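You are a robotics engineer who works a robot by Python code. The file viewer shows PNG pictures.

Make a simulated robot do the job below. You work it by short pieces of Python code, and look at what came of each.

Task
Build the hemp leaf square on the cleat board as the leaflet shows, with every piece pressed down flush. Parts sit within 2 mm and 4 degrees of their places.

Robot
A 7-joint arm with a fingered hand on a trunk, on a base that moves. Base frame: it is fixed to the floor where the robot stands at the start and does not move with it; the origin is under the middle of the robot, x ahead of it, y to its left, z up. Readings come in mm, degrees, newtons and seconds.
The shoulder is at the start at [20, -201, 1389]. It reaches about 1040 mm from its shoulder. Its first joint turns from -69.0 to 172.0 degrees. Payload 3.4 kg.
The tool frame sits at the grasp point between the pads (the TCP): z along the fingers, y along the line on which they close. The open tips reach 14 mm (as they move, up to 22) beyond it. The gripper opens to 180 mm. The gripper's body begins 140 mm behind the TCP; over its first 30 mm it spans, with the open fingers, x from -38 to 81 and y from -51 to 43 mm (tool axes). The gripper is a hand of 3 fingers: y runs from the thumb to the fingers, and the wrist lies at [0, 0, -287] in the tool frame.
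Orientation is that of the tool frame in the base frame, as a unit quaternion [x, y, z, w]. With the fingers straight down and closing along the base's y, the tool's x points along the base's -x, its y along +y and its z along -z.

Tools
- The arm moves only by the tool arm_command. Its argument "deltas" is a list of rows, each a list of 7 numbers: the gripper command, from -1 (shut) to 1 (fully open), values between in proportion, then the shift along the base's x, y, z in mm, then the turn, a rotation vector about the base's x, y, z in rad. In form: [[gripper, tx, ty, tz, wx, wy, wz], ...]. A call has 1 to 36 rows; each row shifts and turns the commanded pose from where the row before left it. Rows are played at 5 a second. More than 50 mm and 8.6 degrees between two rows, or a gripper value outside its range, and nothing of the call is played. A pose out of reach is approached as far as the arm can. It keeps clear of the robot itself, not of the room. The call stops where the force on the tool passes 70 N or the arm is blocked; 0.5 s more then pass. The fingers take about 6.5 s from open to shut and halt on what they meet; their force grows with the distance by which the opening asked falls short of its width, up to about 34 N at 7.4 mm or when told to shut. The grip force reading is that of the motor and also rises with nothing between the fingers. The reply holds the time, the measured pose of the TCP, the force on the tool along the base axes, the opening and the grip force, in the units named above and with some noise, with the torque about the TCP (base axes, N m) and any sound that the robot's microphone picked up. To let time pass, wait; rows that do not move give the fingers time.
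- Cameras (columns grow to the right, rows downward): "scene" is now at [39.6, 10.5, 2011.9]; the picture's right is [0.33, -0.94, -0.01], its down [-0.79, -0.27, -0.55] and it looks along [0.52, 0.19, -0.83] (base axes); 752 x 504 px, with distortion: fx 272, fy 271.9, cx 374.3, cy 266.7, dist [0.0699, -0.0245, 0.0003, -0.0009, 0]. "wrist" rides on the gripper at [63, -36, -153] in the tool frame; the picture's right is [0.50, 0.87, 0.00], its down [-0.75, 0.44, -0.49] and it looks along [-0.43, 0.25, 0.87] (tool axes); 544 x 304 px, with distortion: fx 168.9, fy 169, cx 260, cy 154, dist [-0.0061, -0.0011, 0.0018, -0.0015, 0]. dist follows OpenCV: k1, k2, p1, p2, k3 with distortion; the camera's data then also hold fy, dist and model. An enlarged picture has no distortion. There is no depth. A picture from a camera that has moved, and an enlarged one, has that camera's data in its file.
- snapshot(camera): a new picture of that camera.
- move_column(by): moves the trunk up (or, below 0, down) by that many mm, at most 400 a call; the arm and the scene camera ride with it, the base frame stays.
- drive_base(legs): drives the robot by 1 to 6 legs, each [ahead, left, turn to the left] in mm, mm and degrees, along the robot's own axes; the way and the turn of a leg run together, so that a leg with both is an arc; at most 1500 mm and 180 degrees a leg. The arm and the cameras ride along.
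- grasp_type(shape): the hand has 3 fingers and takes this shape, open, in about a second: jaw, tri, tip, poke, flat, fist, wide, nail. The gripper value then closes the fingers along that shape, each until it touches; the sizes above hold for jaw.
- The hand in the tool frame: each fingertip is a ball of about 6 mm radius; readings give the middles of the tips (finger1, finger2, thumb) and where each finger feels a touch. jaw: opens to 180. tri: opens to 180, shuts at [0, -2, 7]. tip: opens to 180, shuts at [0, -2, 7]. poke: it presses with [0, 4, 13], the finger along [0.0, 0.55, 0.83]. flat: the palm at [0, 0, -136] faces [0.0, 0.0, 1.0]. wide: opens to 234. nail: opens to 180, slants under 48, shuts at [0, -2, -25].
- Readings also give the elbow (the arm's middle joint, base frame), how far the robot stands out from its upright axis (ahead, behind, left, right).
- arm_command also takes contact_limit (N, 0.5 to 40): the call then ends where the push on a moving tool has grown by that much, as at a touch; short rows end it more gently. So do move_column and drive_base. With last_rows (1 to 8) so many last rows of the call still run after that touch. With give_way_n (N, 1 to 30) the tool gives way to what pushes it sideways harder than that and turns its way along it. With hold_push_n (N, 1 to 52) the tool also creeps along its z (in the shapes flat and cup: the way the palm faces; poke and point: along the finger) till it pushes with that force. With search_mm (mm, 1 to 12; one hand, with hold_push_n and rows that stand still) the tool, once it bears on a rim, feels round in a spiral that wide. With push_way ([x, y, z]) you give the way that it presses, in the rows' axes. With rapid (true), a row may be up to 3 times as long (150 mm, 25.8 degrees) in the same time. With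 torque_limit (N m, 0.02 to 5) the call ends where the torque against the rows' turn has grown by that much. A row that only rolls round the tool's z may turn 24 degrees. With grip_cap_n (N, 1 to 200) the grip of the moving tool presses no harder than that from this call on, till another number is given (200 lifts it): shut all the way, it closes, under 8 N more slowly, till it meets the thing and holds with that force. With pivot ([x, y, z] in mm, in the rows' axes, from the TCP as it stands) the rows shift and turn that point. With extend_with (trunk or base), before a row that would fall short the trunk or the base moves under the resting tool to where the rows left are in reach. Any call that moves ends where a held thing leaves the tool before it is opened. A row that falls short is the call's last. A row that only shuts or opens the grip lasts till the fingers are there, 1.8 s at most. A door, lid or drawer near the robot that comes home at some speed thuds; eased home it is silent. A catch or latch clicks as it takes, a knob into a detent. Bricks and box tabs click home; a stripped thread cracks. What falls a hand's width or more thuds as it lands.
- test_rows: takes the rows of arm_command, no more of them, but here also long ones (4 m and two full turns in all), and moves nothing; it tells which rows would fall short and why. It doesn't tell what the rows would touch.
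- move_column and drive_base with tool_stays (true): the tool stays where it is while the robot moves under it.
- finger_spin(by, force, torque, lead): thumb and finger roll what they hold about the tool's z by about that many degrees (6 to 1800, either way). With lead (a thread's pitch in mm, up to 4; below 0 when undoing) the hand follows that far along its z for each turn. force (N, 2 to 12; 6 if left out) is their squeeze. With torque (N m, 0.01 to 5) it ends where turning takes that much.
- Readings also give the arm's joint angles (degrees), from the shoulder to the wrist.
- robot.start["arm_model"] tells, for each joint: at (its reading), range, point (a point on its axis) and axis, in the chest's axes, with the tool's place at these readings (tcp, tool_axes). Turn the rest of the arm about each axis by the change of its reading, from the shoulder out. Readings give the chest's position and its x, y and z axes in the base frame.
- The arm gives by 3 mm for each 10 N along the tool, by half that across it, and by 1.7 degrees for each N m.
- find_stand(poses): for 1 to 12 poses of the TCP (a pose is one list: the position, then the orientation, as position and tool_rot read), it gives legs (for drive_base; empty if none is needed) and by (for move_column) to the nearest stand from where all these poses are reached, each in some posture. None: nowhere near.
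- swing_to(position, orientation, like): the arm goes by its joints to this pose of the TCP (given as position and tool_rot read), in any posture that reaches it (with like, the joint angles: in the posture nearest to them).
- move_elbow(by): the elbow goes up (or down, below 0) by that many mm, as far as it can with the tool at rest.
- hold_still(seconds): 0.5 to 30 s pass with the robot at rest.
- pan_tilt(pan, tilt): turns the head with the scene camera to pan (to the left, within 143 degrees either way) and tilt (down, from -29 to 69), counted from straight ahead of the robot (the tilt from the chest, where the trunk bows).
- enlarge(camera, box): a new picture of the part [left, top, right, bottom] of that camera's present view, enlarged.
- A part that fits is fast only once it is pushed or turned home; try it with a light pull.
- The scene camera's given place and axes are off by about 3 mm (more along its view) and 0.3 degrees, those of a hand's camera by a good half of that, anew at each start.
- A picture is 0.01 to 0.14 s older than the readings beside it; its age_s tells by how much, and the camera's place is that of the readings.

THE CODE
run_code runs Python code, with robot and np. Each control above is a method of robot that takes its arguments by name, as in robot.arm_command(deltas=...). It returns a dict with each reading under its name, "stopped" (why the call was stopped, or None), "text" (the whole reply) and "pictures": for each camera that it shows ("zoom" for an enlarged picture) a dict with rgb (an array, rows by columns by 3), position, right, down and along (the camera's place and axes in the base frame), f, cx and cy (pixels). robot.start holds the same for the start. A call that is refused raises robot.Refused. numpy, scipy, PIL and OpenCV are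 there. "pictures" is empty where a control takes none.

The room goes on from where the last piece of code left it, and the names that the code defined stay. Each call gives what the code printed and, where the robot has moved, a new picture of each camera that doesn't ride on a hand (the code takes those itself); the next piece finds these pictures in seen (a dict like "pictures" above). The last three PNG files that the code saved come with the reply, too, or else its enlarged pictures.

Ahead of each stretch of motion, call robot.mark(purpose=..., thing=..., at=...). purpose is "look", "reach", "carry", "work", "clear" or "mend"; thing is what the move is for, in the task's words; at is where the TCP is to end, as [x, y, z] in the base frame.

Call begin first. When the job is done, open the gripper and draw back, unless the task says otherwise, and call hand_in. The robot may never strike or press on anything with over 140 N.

Request:
begin()

```text
The code runs in /workdir/runs/start0.
t: 0.0
position: [329.4, -560.4, 1183.6]
tool_rot: [0.0, 1.0, 0.0, -0.002]
force: [0.4, -0.1, 1.2]
wrist_torque: [-0.01, -0.02, 0.01]
width: 180.1
grasp_force: 0.0
shape: jaw
fingertips: [[83.2, 48.8, 7.1], [-82.4, 47.9, 6.9], [0.2, -96.4, 7.0]]
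joint angles: [76.7, 103.1, -64.5, 122.4, 98.9, -98.9, -69.4]
elbow: [-36.3, -583.8, 1414.8]
trunk travel left (down, up): [-494.0, 48.0]
robot x, y, heading: [-3.3, 0.0, -0.0]
stands out: [422.0, 258.0, 237.0, 664.0]
chest position: [1.8, -8.3, 1387.8]
chest axes: [[1.0, 0.0, -0.0023], [0.0, 1.0, 0.0064], [0.0023, -0.0064, 1.0]]
head pan, tilt: [19.3, 56.5]
at 0 s; pictures: scene
```

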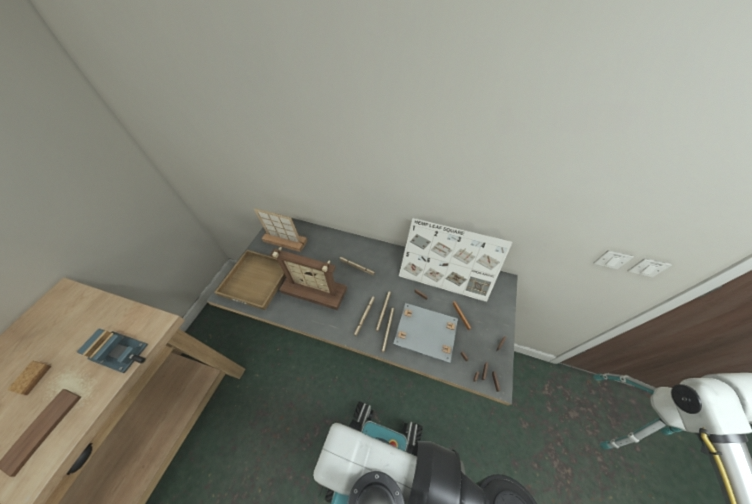

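```python
from PIL import Image
import json
print(robot.start.keys())
print(robot.start['arm_model'])
def save(p,name,scale=1):
    im=Image.fromarray(p['rgb'])
    if scale!=1: im=im.resize((int(im.width*scale),int(im.height*scale)),Image.LANCZOS)
    im.save(name)
r=robot.enlarge(camera='scene',box=[395,210,520,305])
z1=r['pictures']['zoom']; print({k:v for k,v in z1.items() if k!='rgb'}, z1['rgb'].shape)
save(z1,'leaf.png',1.5)
r=robot.enlarge(camera='scene',box=[335,250,525,410])
z2=r['pictures']['zoom']; save(z2,'work.png',1.5)
print(r['text'])
```

```text
dict_keys(['stopped', 'text', 't', 'position', 'tool_rot', 'force', 'wrist_torque', 'width', 'grasp_force', 'shape', 'fingertips', 'joint angles', 'elbow', 'trunk travel left (down, up)', 'robot x, y, heading', 'stands out', 'chest position', 'chest axes', 'head pan, tilt', 'pictures', 'arm_model'])
{'at': [76.67, 103.08, -64.55, 122.43, 98.88, -98.92, -69.38], 'range': [[-66.0, 170.0], [-23.0, 147.0], [-147.0, 147.0], [2.0, 144.0], [-164.0, 164.0], [-115.0, 115.0], [-172.0, 172.0]], 'point': [[18.8, -117.2, 1.3], [18.8, -192.1, 1.8], [-6.7, -304.5, 8.5], [-35.3, -573.3, 31.2], [80.1, -563.3, 53.8], [326.7, -540.7, 91.5], [326.9, -541.4, 36.6]], 'axis': [[0.0, -1.0, 0.0064], [-0.2297, -0.0062, -0.9732], [-0.2203, -0.9737, 0.0582], [-0.2, 0.1035, 0.9743], [0.924, 0.3507, 0.1524], [0.3529, -0.9356, 0.0135], [0.0022, -0.0135, -0.9999]], 'slides': [False, False, False, False, False, False, False], 'tcp': [327.4, -544.6, -195.6], 'tool_axes': [[-1.0, -0.0008, -0.0022], [-0.0008, 0.9999, -0.0135], [0.0022, -0.0135, -0.9999]]}
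{'position': array([  39.6,   10.5, 2011.9]), 'right': array([ 0.3309, -0.9437, -0.0063]), 'down': array([-0.7878, -0.2725, -0.5524]), 'along': array([ 0.5195,  0.1877, -0.8336]), 'f': 1445.1, 'cx': -59.6, 'cy': 300.2, 'age_s': 0.028} (503, 752, 3)
3.20 times; it has an f, cx and cy of its own
at 0 s; pictures: leaf.png, work.png
```

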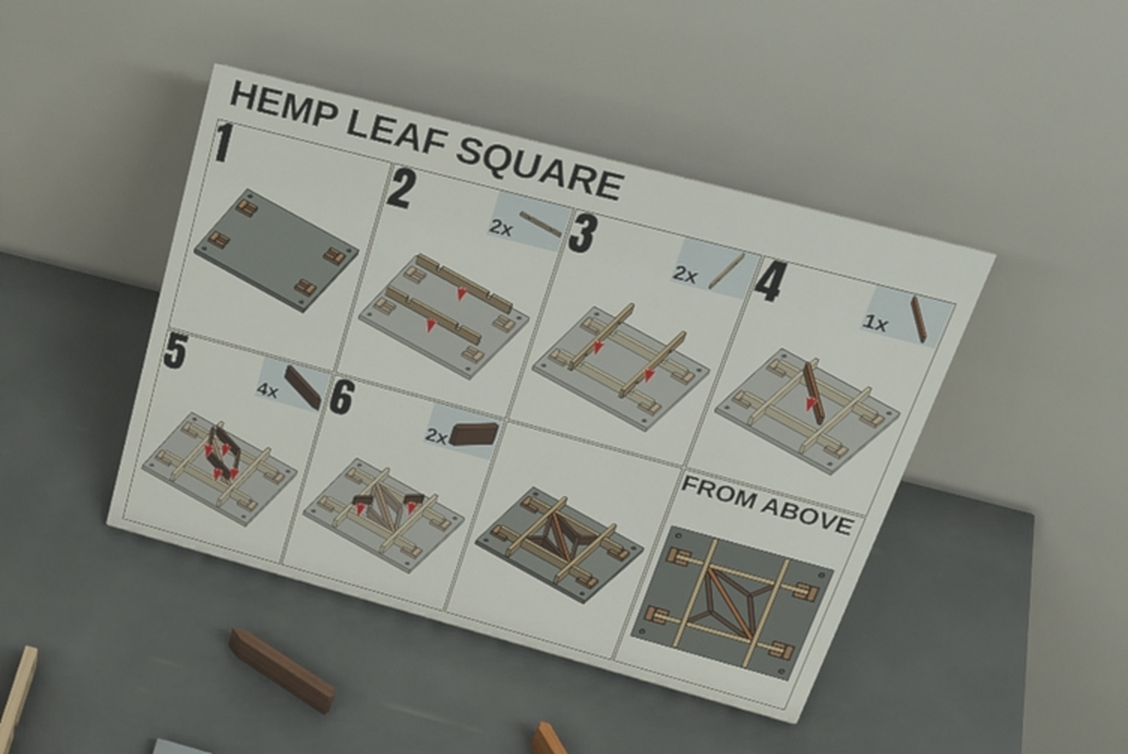

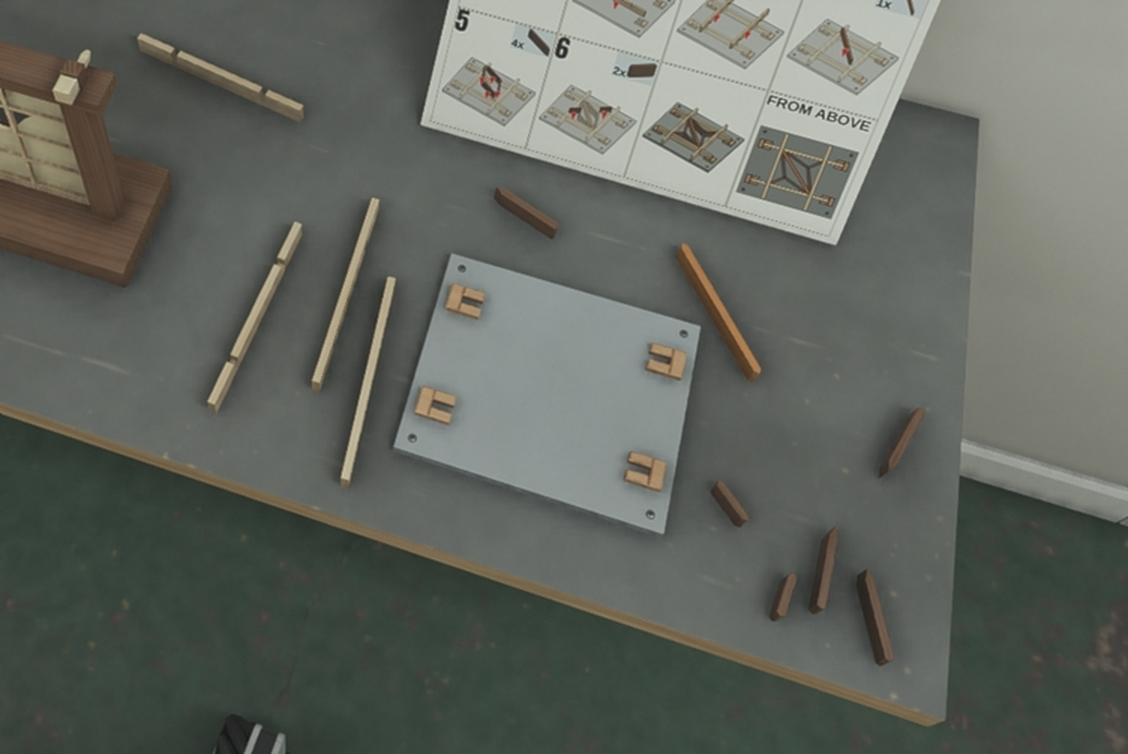

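```python
def zoom(box,name=None,cam='scene',scale=1.5):
    r=robot.enlarge(camera=cam,box=box)
    p=r['pictures']['zoom']
    if name: save(p,name,scale)
    return p
a=zoom([425,225,485,265],'a.png')
b=zoom([398,250,458,290],'b.png')
c=zoom([443,260,503,300],'c.png')
```

```text
at 0 s; pictures: a.png, b.png, c.png
```

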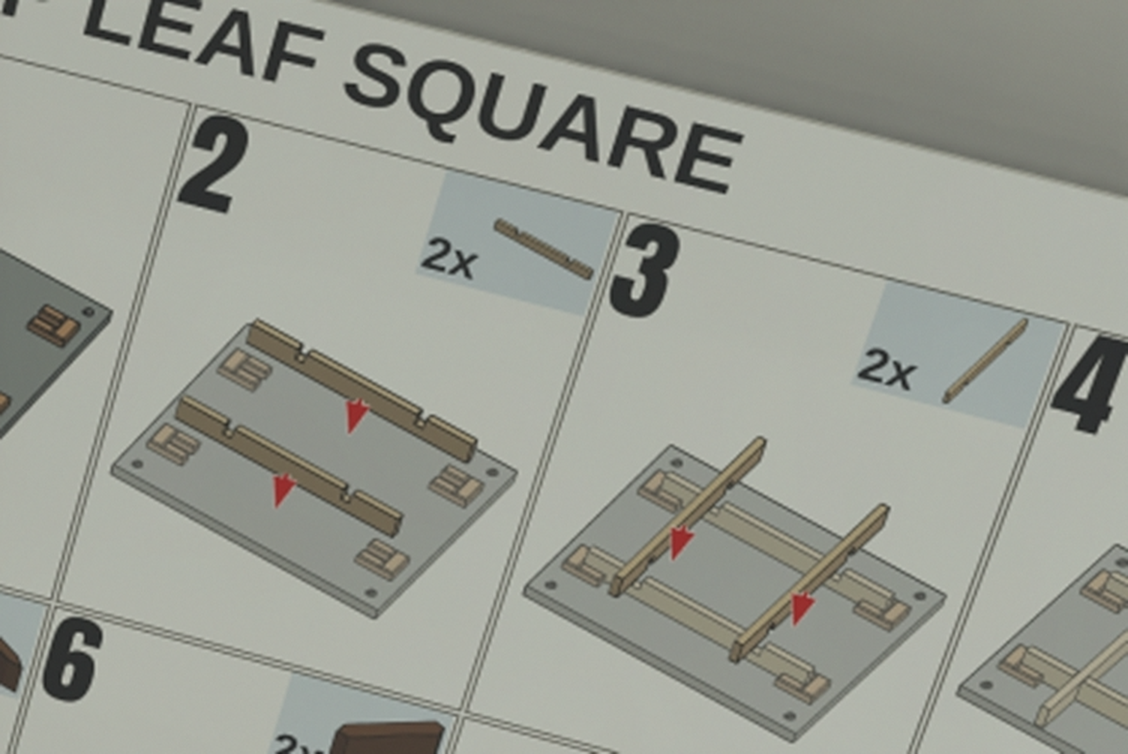

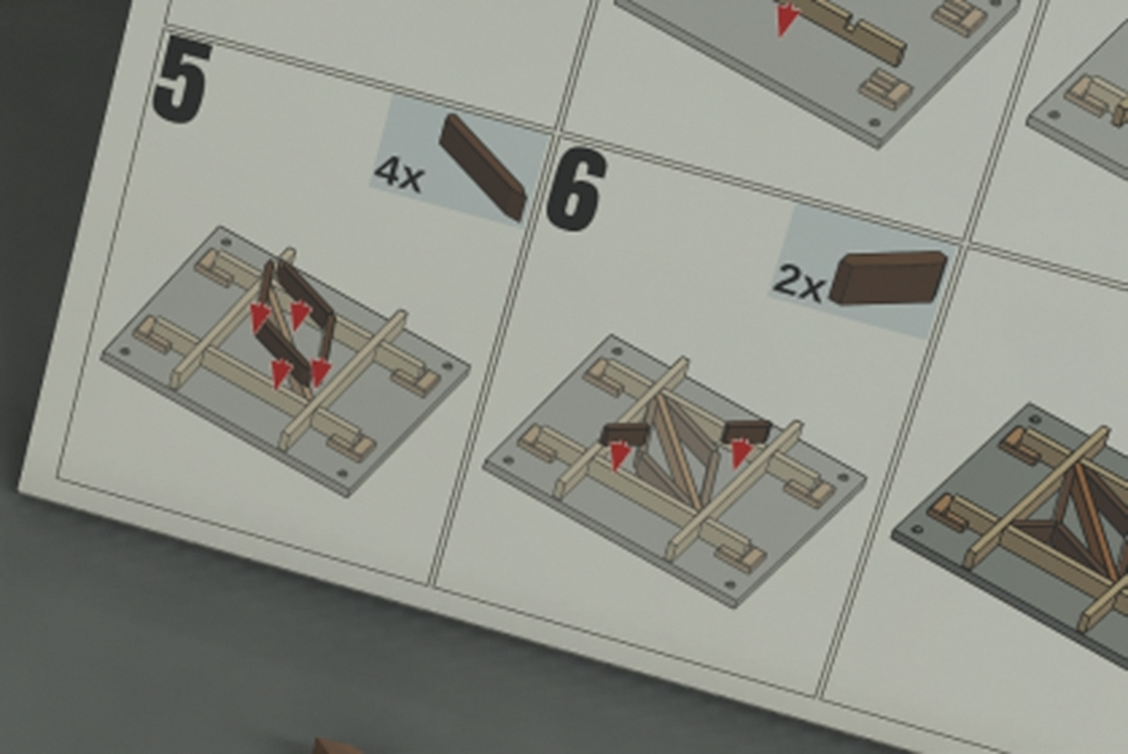

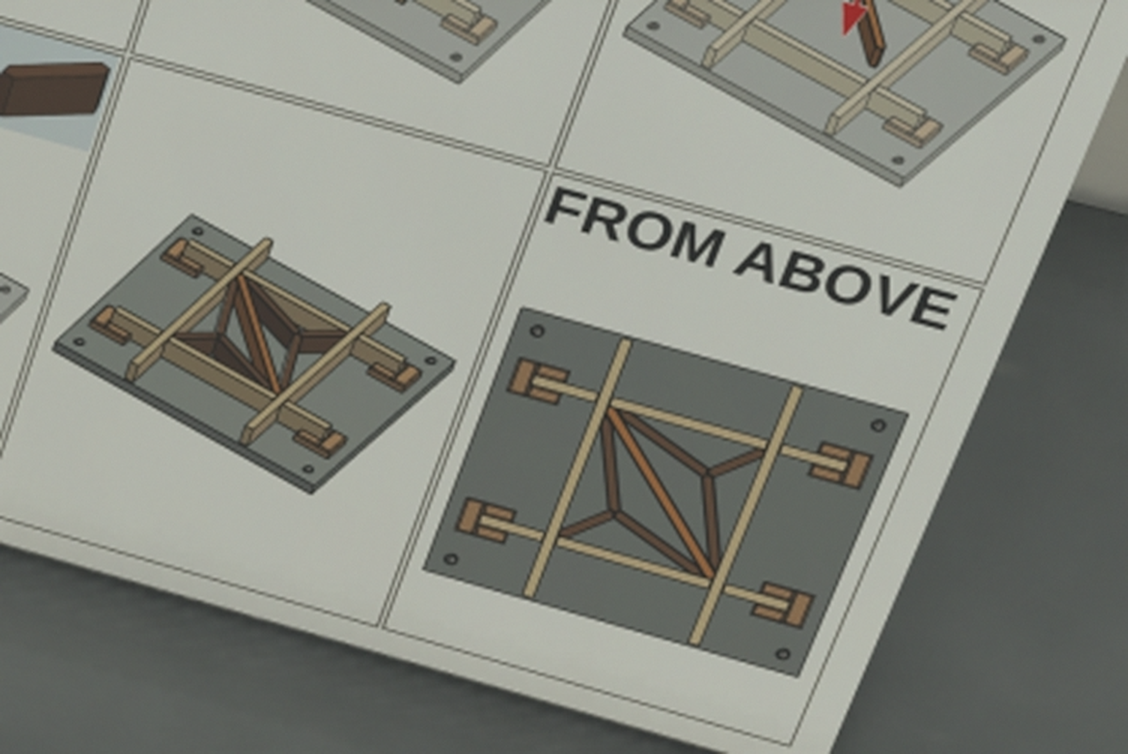

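```python
sA=zoom([335,280,425,360],'a.png')
sB=zoom([385,285,480,370],'b.png')
sC=zoom([445,330,520,397],'c.png')
```

```text
at 0 s; pictures: a.png, b.png, c.png
```

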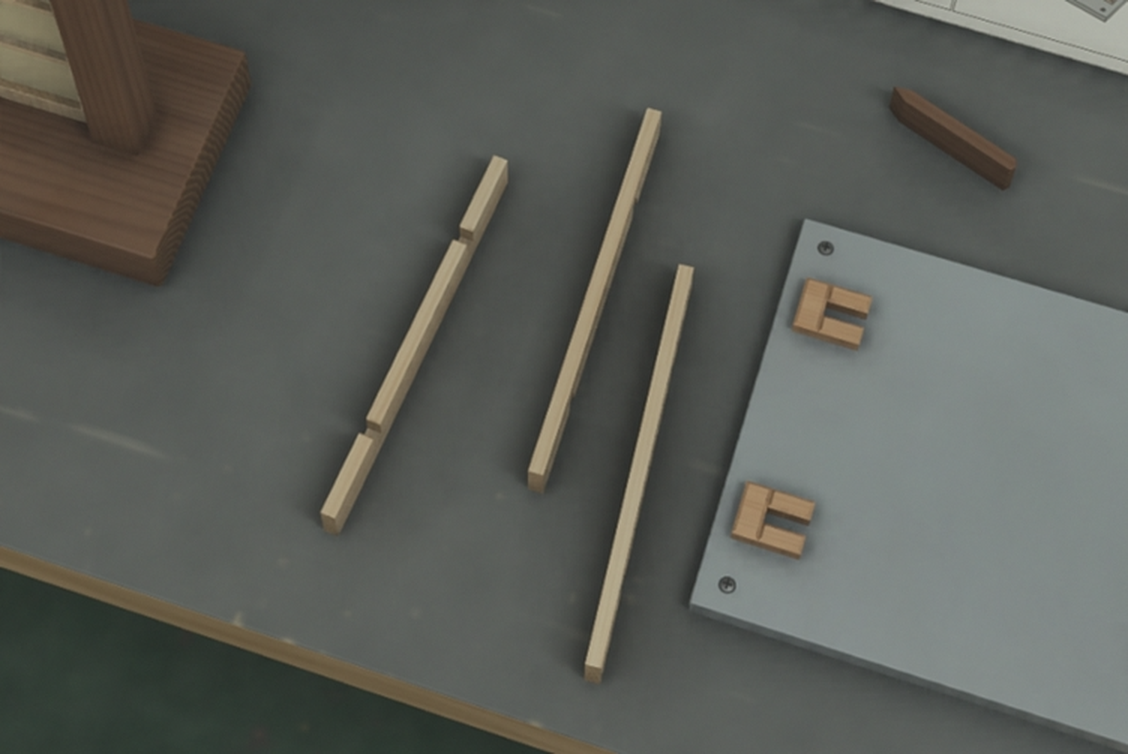

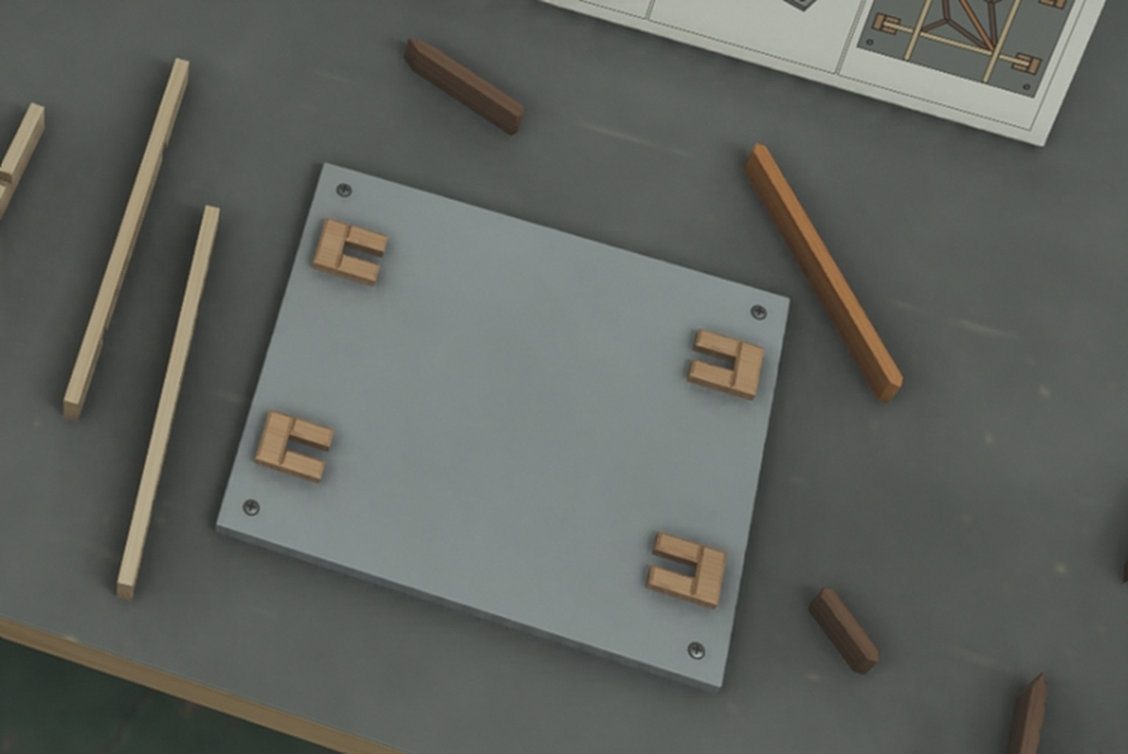

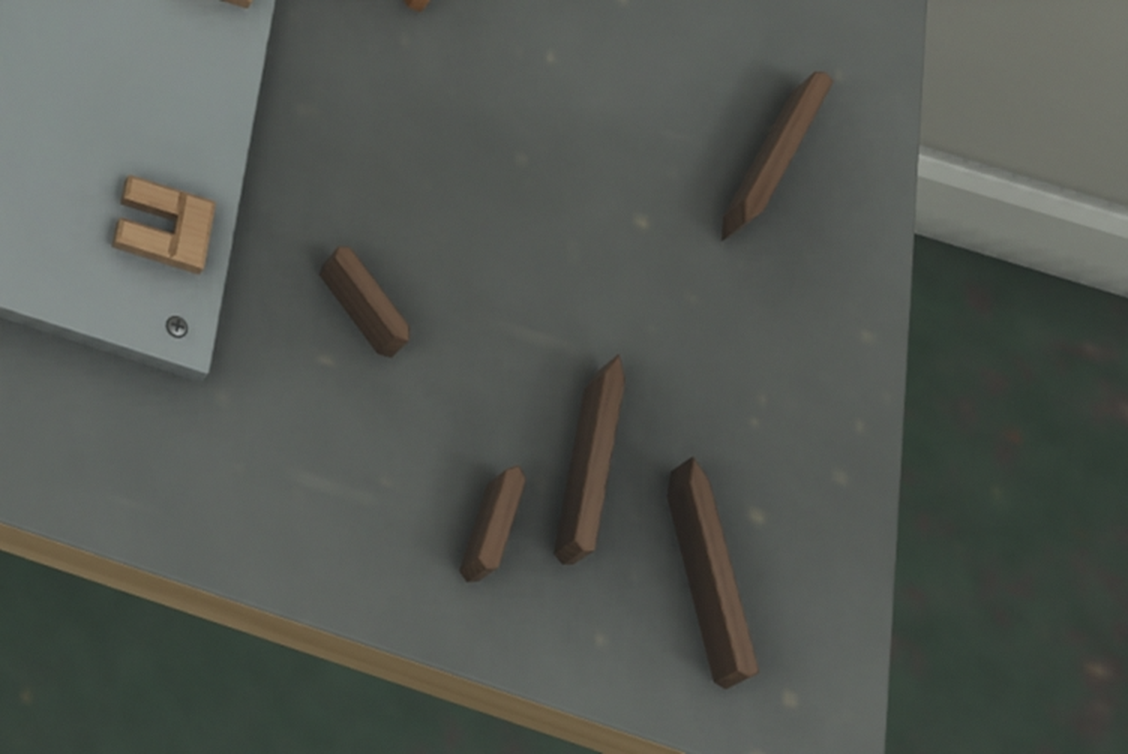

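```python
r=robot.snapshot(camera='wrist'); w0=r['pictures']['wrist']; save(w0,'w.png',2)
print({k:v for k,v in w0.items() if k!='rgb'})
print({k:v for k,v in robot.start['pictures']['scene'].items() if k!='rgb'})
sD=zoom([325,245,390,290],'a.png')
```

```text
{'position': array([ 267.3, -596.1, 1337.4]), 'right': array([-0.5003,  0.8658,  0.    ]), 'down': array([0.7541, 0.4358, 0.4913]), 'along': array([ 0.4254,  0.2458, -0.8709]), 'f': 168.9, 'cx': 260.0, 'cy': 154.0, 'fy': 169.0, 'dist': array([-0.0061, -0.0011,  0.0018, -0.0015,  0.    ]), 'model': 'radial', 'age_s': 0.054}
{'position': array([  39.6,   10.5, 2011.9]), 'right': array([ 0.3309, -0.9437, -0.0063]), 'down': array([-0.7878, -0.2725, -0.5524]), 'along': array([ 0.5195,  0.1877, -0.8336]), 'f': 272.0, 'cx': 374.3, 'cy': 266.7, 'fy': 271.9, 'dist': array([ 0.0699, -0.0245,  0.0003, -0.0009,  0.    ]), 'model': 'radial', 'age_s': 0.028}
at 0 s; pictures: w.png, a.png
```

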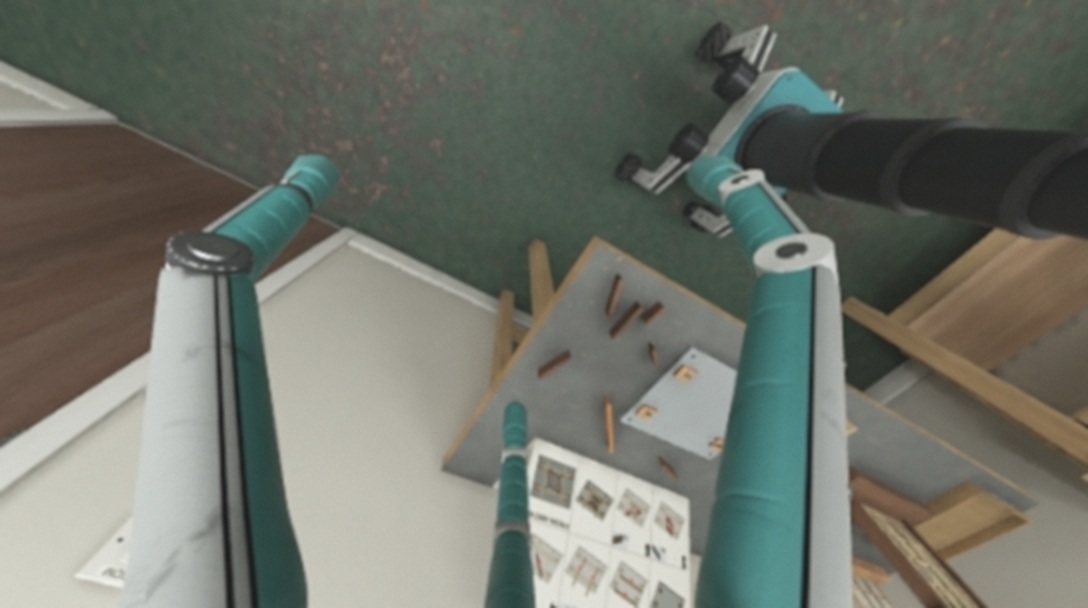

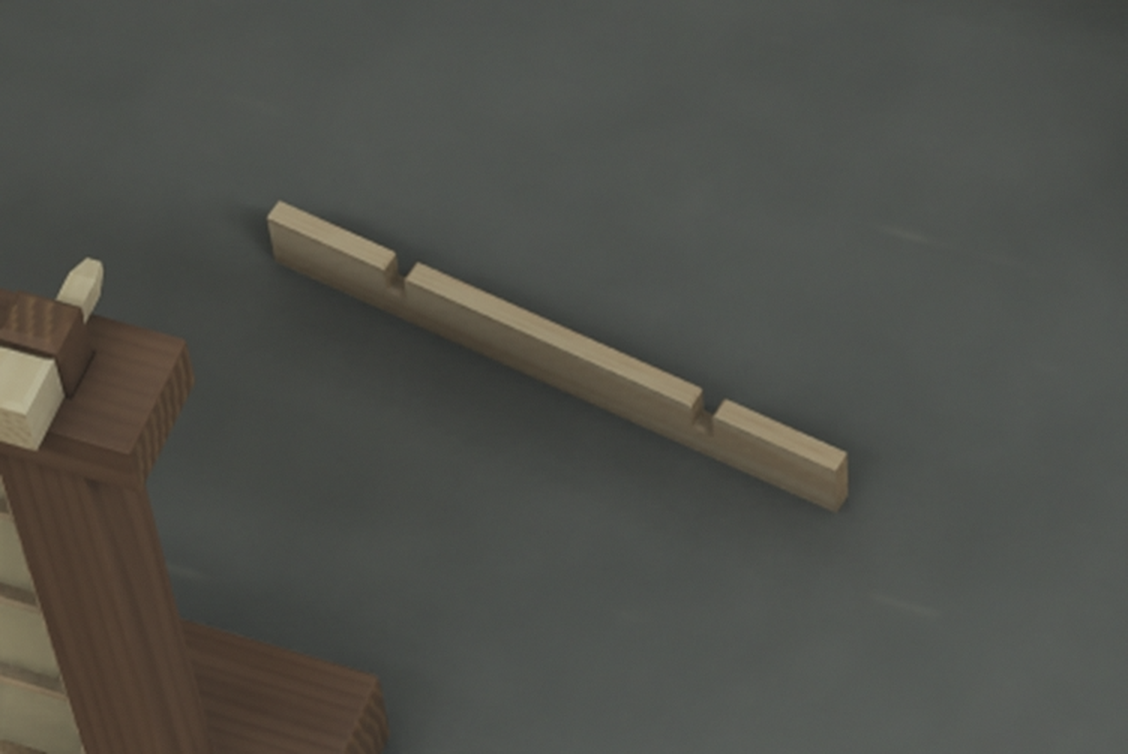

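```python
wA=zoom([262,110,392,190],'a.png',cam='wrist',scale=2)
wB=zoom([290,165,380,235],'b.png',cam='wrist',scale=2)
for p in (wA,wB): print({k:v for k,v in p.items() if k!='rgb'},p['rgb'].shape)
```

```text
{'position': array([ 267.3, -596.1, 1337.4]), 'right': array([-0.5003,  0.8658,  0.    ]), 'down': array([0.7541, 0.4358, 0.4913]), 'along': array([ 0.4254,  0.2458, -0.8709]), 'f': 644.3, 'cx': 14.0, 'cy': 169.7, 'age_s': 0.054} (307, 544, 3)
{'position': array([ 267.3, -596.1, 1337.4]), 'right': array([-0.5003,  0.8658,  0.    ]), 'down': array([0.7541, 0.4358, 0.4913]), 'along': array([ 0.4254,  0.2458, -0.8709]), 'f': 738.6, 'cx': -57.9, 'cy': -47.8, 'age_s': 0.054} (307, 544, 3)
at 0 s; pictures: a.png, b.png
```

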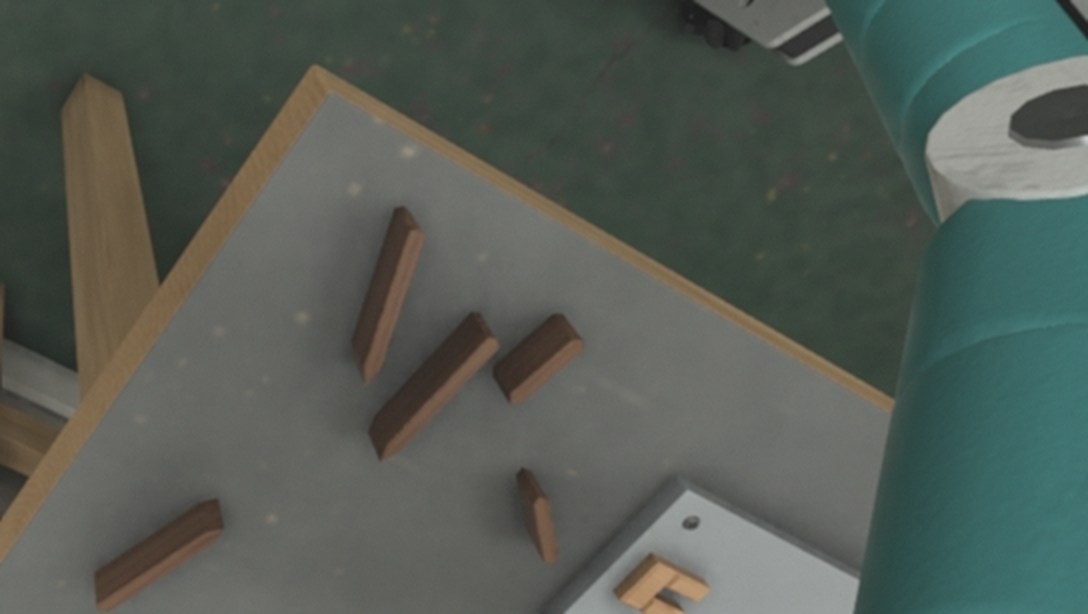

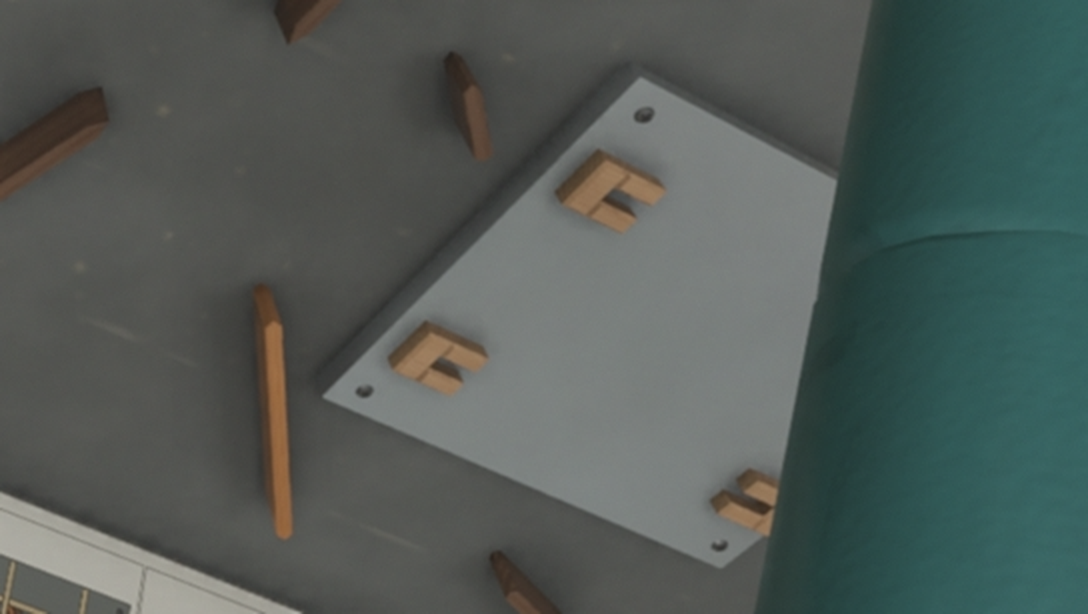

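```python
import cv2
from scipy.spatial.transform import Rotation as Rot
np.set_printoptions(precision=2,suppress=True,linewidth=160)
def ray(p,u,v,s=1):
    u=(u+0.5)/s-0.5; v=(v+0.5)/s-0.5
    x=(u-p['cx'])/p['f']; y=(v-p['cy'])/p.get('fy',p['f'])
    if 'dist' in p:
        K=np.array([[p['f'],0,p['cx']],[0,p['fy'],p['cy']],[0,0,1]])
        x,y=cv2.undistortPoints(np.array([[[u,v]]],float),K,np.array(p['dist']))[0,0]
    d=x*p['right']+y*p['down']+p['along']
    return np.array(p['position'],float),d/np.linalg.norm(d)
def onz(p,u,v,z,s=1):
    o,d=ray(p,u,v,s); return o+d*(z-o[2])/d[2]
def tri(rays):
    A=np.zeros((3,3));b=np.zeros(3)
    for o,d in rays:
        M=np.eye(3)-np.outer(d,d);A+=M;b+=M@o
    X=np.linalg.solve(A,b)
    return X,[round(float(np.linalg.norm(np.cross(X-o,d))),2) for o,d in rays]
def proj(p,X):
    X=np.atleast_2d(X)-p['position']
    z=X@p['along']; x=X@p['right']/z; y=X@p['down']/z
    if 'dist' in p:
        k1,k2,p1,p2,k3=p['dist']; r2=x*x+y*y; c=1+k1*r2+k2*r2*r2+k3*r2**3
        x,y=x*c+2*p1*x*y+p2*(r2+2*x*x), y*c+p1*(r2+2*y*y)+2*p2*x*y
    return np.stack([p['cx']+p['f']*x,p['cy']+p.get('fy',p['f'])*y],1)
for n,a,b in [('screw NR',(696,650),(644,115)),('screw FR',(758.5,312),(364,391)),('screw FL',(343.5,189.5),(719,546)),('cNR',(721,686),(640,78)),('cFR',(790,298),(323,397)),('cFL',(324,163),(722,568))]:
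    print(n,tri([ray(sB,*a,1.5),ray(wB,*b,2)]))
for n,a,b in [('spot',(790,698),(407,151)),('spot2',(757,516),(302,317)),('spot3',(641,221),(271,519))]:
    print(n,tri([ray(sC,*a,1.5),ray(wA,*b,2)]))
print(tri([ray(sC,790,698,1.5),ray(wA,354,188,2)]))
print(tri([ray(z2,946,719,1.5),ray(wA,331,93,2)]))
```

```text
screw NR (array([ 425.61, -161.54,  874.78]), [0.75, 0.75])
screw FR (array([ 599.16, -159.37,  874.86]), [1.29, 1.29])
screw FL (array([595.71,  52.  , 875.61]), [1.4, 1.4])
cNR (array([ 413.43, -175.35,  874.47]), [0.66, 0.66])
cFR (array([ 611.35, -172.73,  874.96]), [1.08, 1.08])
cFL (array([606.86,  65.43, 875.42]), [1.36, 1.36])
spot (array([ 359.94, -379.88,  875.48]), [10.34, 10.34])
spot2 (array([ 432.05, -367.99,  861.52]), [0.66, 0.66])
spot3 (array([ 524.58, -318.01,  861.59]), [1.08, 1.08])
(array([ 374.93, -384.25,  861.07]), [0.13, 0.13])
(array([ 347.96, -415.98,  861.96]), [0.12, 0.12])
at 0 s; pictures: none, as the robot has not moved
```

```python
ZT=861.5; ZB=874.5
# heights of parts
for n,a,b in [('L tip top',(693,458),(367,382)),('L2 tip',(618,354),(381,460)),('L3 tip',(745,224),(223,529)),('S',(516,466),(512,403))]:
    print(n,tri([ray(sC,*a,1.5),ray(wA,*b,2)]))
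# bar height from sD: bottom (837,512), top (838,470)
B=onz(sD,837,512,ZT,1.5)
for h in (16,18,20,22): print(h,(proj(sD,B+[0,0,h])+.5)*1.5-.5)
def ortho(p,z,x0,x1,y0,y1,res=0.25):
    # image up = +x, right = -y
    xs=np.arange(x1,x0,-res); ys=np.arange(y1,y0,-res)
    X,Y=np.meshgrid(xs,ys,indexing='ij')
    uv=proj(p,np.stack([X.ravel(),Y.ravel(),np.full(X.size,z)],1)).reshape(X.shape+(2,)).astype(np.float32)
    return cv2.remap(p['rgb'],uv[...,0],uv[...,1],cv2.INTER_CUBIC)
def grid(im,x0,x1,y0,y1,res,step=50):
    im=im.copy()
    for x in np.arange(np.ceil(x0/step)*step,x1,step):
        r=int(round((x1-x)/res)); cv2.line(im,(0,r),(12,r),(255,255,0),1); cv2.putText(im,'%d'%x,(14,r+4),0,0.4,(255,255,0))
        for y in np.arange(np.ceil(y0/step)*step,y1,step):
            c=int(round((y1-y)/res)); cv2.circle(im,(c,r),1,(255,255,0),-1)
    for y in np.arange(np.ceil(y0/step)*step,y1,step):
        c=int(round((y1-y)/res)); cv2.line(im,(c,0),(c,12),(255,255,0),1); cv2.putText(im,'%d'%y,(c-12,24),0,0.4,(255,255,0))
    return im
bx=(330,800,-430,400)
Image.fromarray(grid(ortho(z2,881,*bx,0.6),*bx,0.6)).save('a.png')
```

```text
L tip top (array([ 436.07, -337.72,  884.27]), [0.11, 0.11])
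L2 tip (array([ 463.7 , -309.01,  884.57]), [0.48, 0.48])
L3 tip (array([ 526.31, -346.91,  885.21]), [1.49, 1.49])
S (array([ 413.37, -280.05,  885.12]), [0.56, 0.56])
16 [[836.67 483.63]]
18 [[836.62 480.  ]]
20 [[836.57 476.37]]
22 [[836.51 472.72]]
at 0 s; pictures: a.png
```

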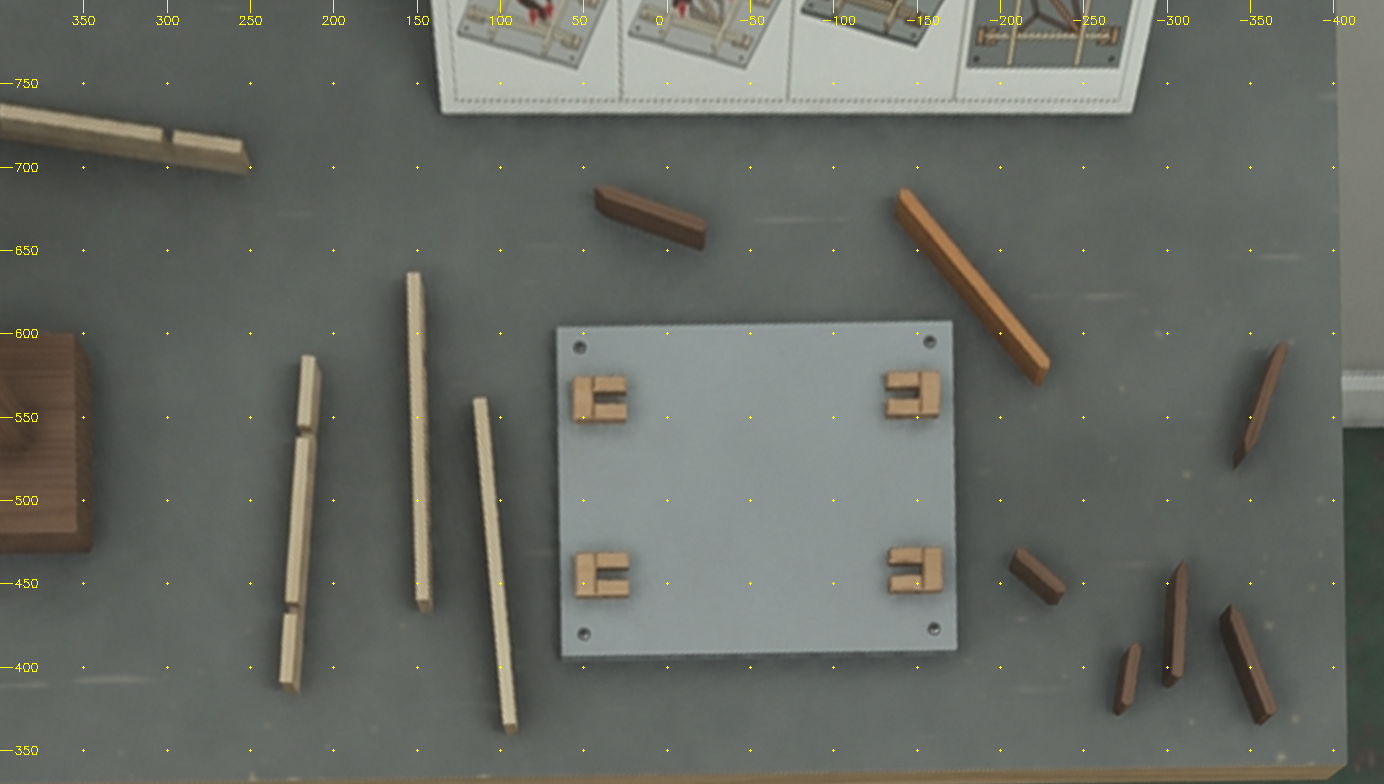

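```python
S0=robot.start['pictures']['scene']
def zoom_at(X,cam='scene',w=None,n=1,base=None):
    if base is None: base=robot.snapshot(camera=cam)['pictures'][cam]
    H,W=base['rgb'].shape[:2]
    if w is None: w=W/6
    h=w*H/W
    u,v=proj(base,np.array(X,float))[0]
    u=np.clip(u,w/2,W-w/2); v=np.clip(v,h/2,H-h/2)
    box=[int(round(u-w/2)),int(round(v-h/2)),int(round(u+w/2)),int(round(v+h/2))]
    ps=[robot.enlarge(camera=cam,box=box)['pictures']['zoom'] for i in range(n)]
    p=dict(ps[0]); p['rgb']=np.mean([q['rgb'] for q in ps],0).round().astype(np.uint8)
    for k in ('position','right','down','along'): p[k]=np.mean([q[k] for q in ps],0)
    return p
import time
t0=time.time()
cent={'A1':(487,220),'A2':(726,352),'B1':(463,103),'B2':(538,149),'D':(632,-184),'L1':(676,10),'L2':(560,-358),'L3':(428,-307),'L4':(403,-350),'S1':(457,-224),'S2':(395,-277)}
Z0={k:zoom_at([*c,880],w=70,n=3,base=S0) for k,c in cent.items()}
Z0['board']=zoom_at([510,-55,875],w=100,n=3,base=S0)
print(time.time()-t0)
tiles=[]
for k in ['L1','L2','L3','L4','S1','S2']:
    c=cent[k]; bx=(c[0]-45,c[0]+45,c[1]-45,c[1]+45)
    im=ortho(Z0[k],885.5,*bx,0.2); im=np.clip(im.astype(float)*1.7,0,255).astype(np.uint8)
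    tiles.append(grid(im,*bx,0.2,10))
Image.fromarray(np.vstack([np.hstack(tiles[:3]),np.hstack(tiles[3:])])).save('a.png')
c=cent['D']; bx=(c[0]-70,c[0]+70,c[1]-70,c[1]+70)
Image.fromarray(grid(ortho(Z0['D'],885.5,*bx,0.2),*bx,0.2,10)).save('b.png')
bx=(400,620,-185,75)
Image.fromarray(grid(ortho(Z0['board'],884,*bx,0.2),*bx,0.2,10)).save('c.png')
```

```text
13.849716186523438
at 0 s; pictures: a.png, b.png, c.png
```

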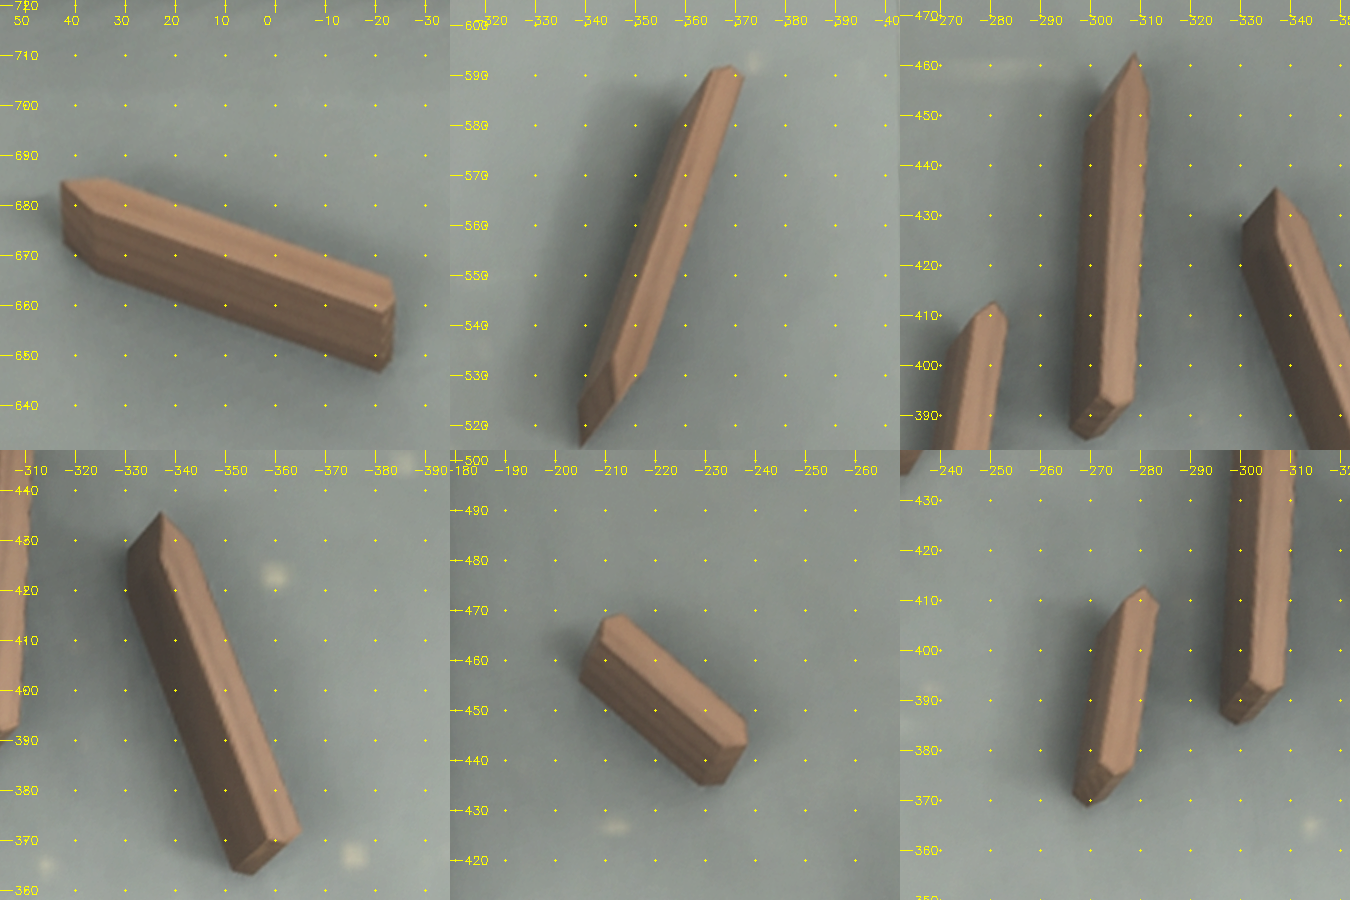

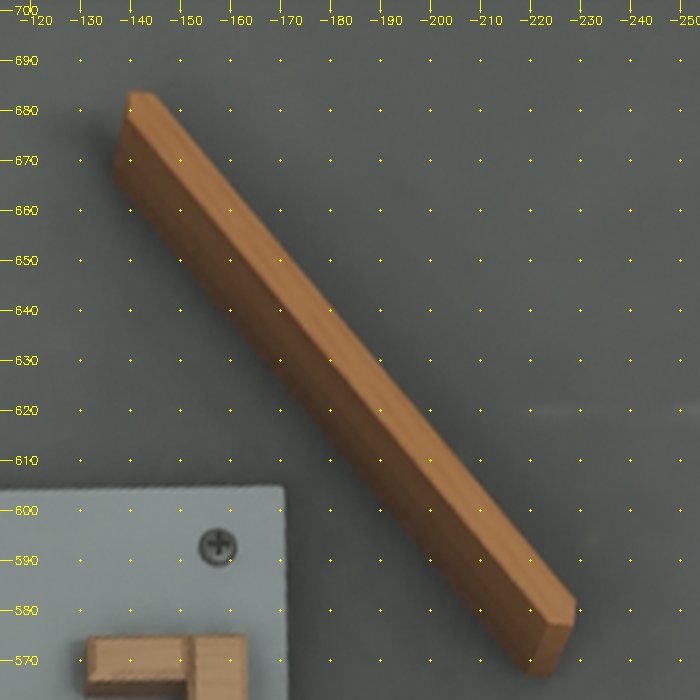

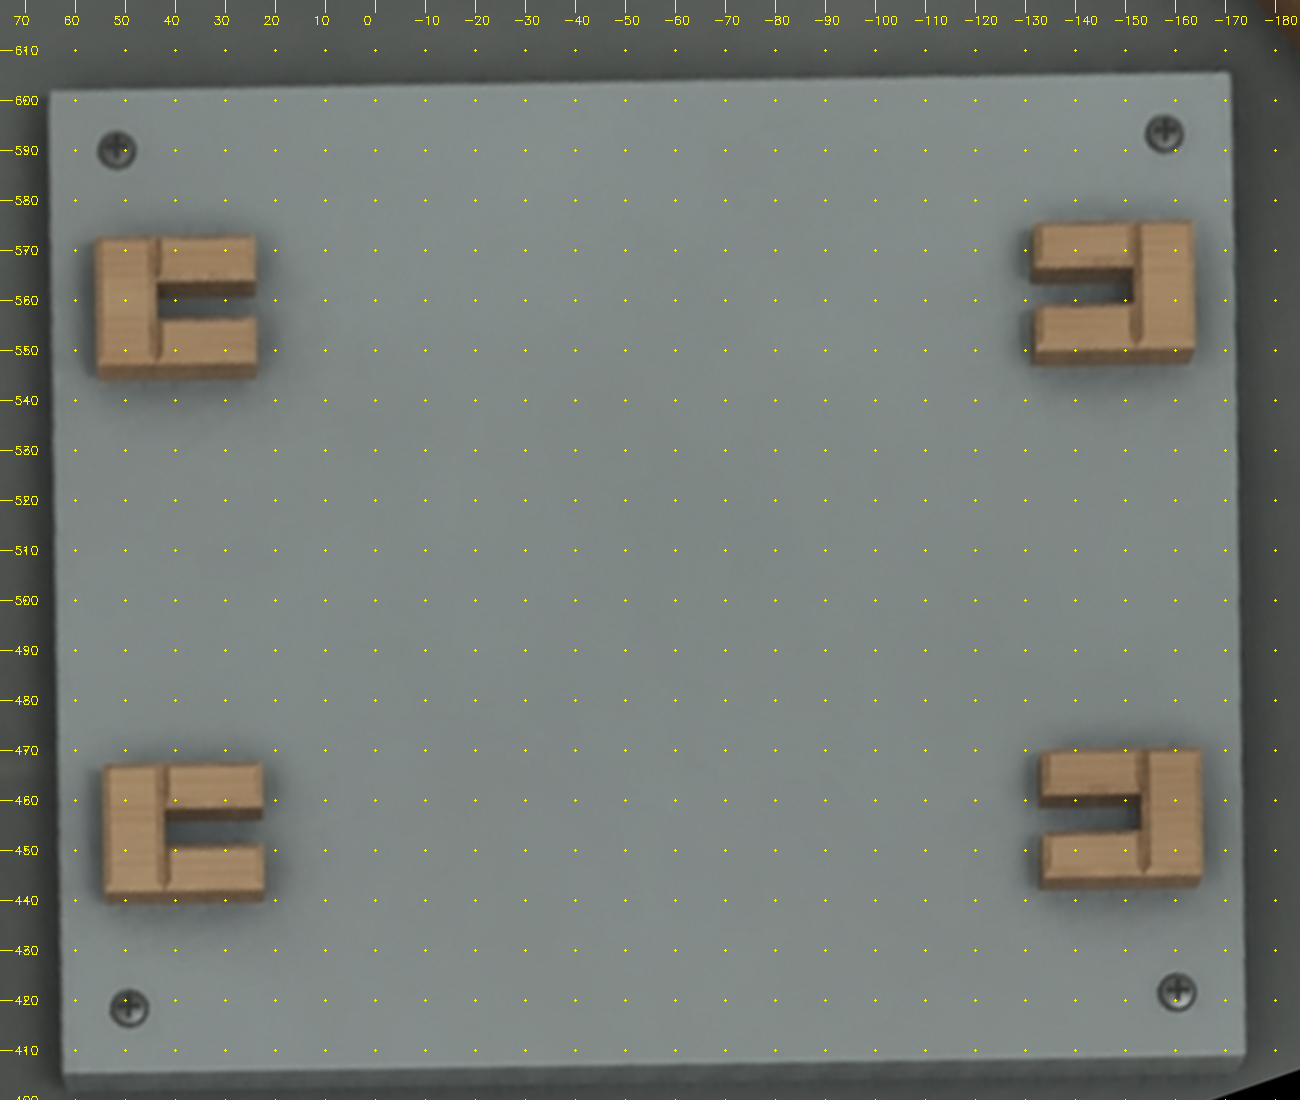

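```python
r=robot.snapshot(camera='wrist'); print(r.keys()); print(r['text'])
P=[robot.snapshot(camera='wrist')['pictures']['wrist'] for i in range(5)]
for p in P: print(p['position'],p['right']*1000,p['along']*1000)
def Rpsi(psi):
    a=np.radians(psi); x=np.array([np.cos(a),np.sin(a),0]); z=np.array([0,0,-1.]); return np.stack([x,np.cross(z,x),z],1)
def Q(psi): return list(Rot.from_matrix(Rpsi(psi)).as_quat())
poses=[[726,352,888]+Q(83),[726,352,960]+Q(83),[487,220,888]+Q(176),[463,103,888]+Q(185),[510,-55,900]+Q(90),[676,10,888]+Q(70),[560,-358,888]+Q(160),[403,-350,888]+Q(200),[395,-277,888]+Q(170),[457,-55,900]+Q(90)]
print(robot.find_stand(poses=poses)['text'])
poses=[[726,352,888]+Q(263),[726,352,960]+Q(263),[487,220,888]+Q(176),[463,103,888]+Q(185),[510,-55,900]+Q(270),[676,10,888]+Q(250),[560,-358,888]+Q(160),[403,-350,888]+Q(200),[395,-277,888]+Q(170),[457,-55,900]+Q(270)]
print(robot.find_stand(poses=poses)['text'])
zoom([250,330,530,504],'a.png')
zoom([200,190,400,324],'b.png')
zoom([280,0,544,150],'c.png',cam='wrist',scale=2);
```

```text
dict_keys(['stopped', 'text', 'taken', 'pictures'])
taken
[ 267.3 -596.1 1337.4] [-500.3  865.8    0. ] [ 425.4  245.8 -870.9]
[ 267.3 -596.1 1337.4] [-500.3  865.8    0. ] [ 425.4  245.8 -870.9]
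[ 267.3 -596.1 1337.4] [-500.3  865.8    0. ] [ 425.4  245.8 -870.9]
[ 267.3 -596.1 1337.4] [-500.3  865.8    0. ] [ 425.4  245.8 -870.9]
[ 267.3 -596.1 1337.4] [-500.3  865.8    0. ] [ 425.4  245.8 -870.9]
legs: [[225.0, 225.0, 0.0]]
by: 0.0
legs: [[225.0, 225.0, 0.0]]
by: 0.0
at 0 s; pictures: scene, a.png, b.png, c.png
```

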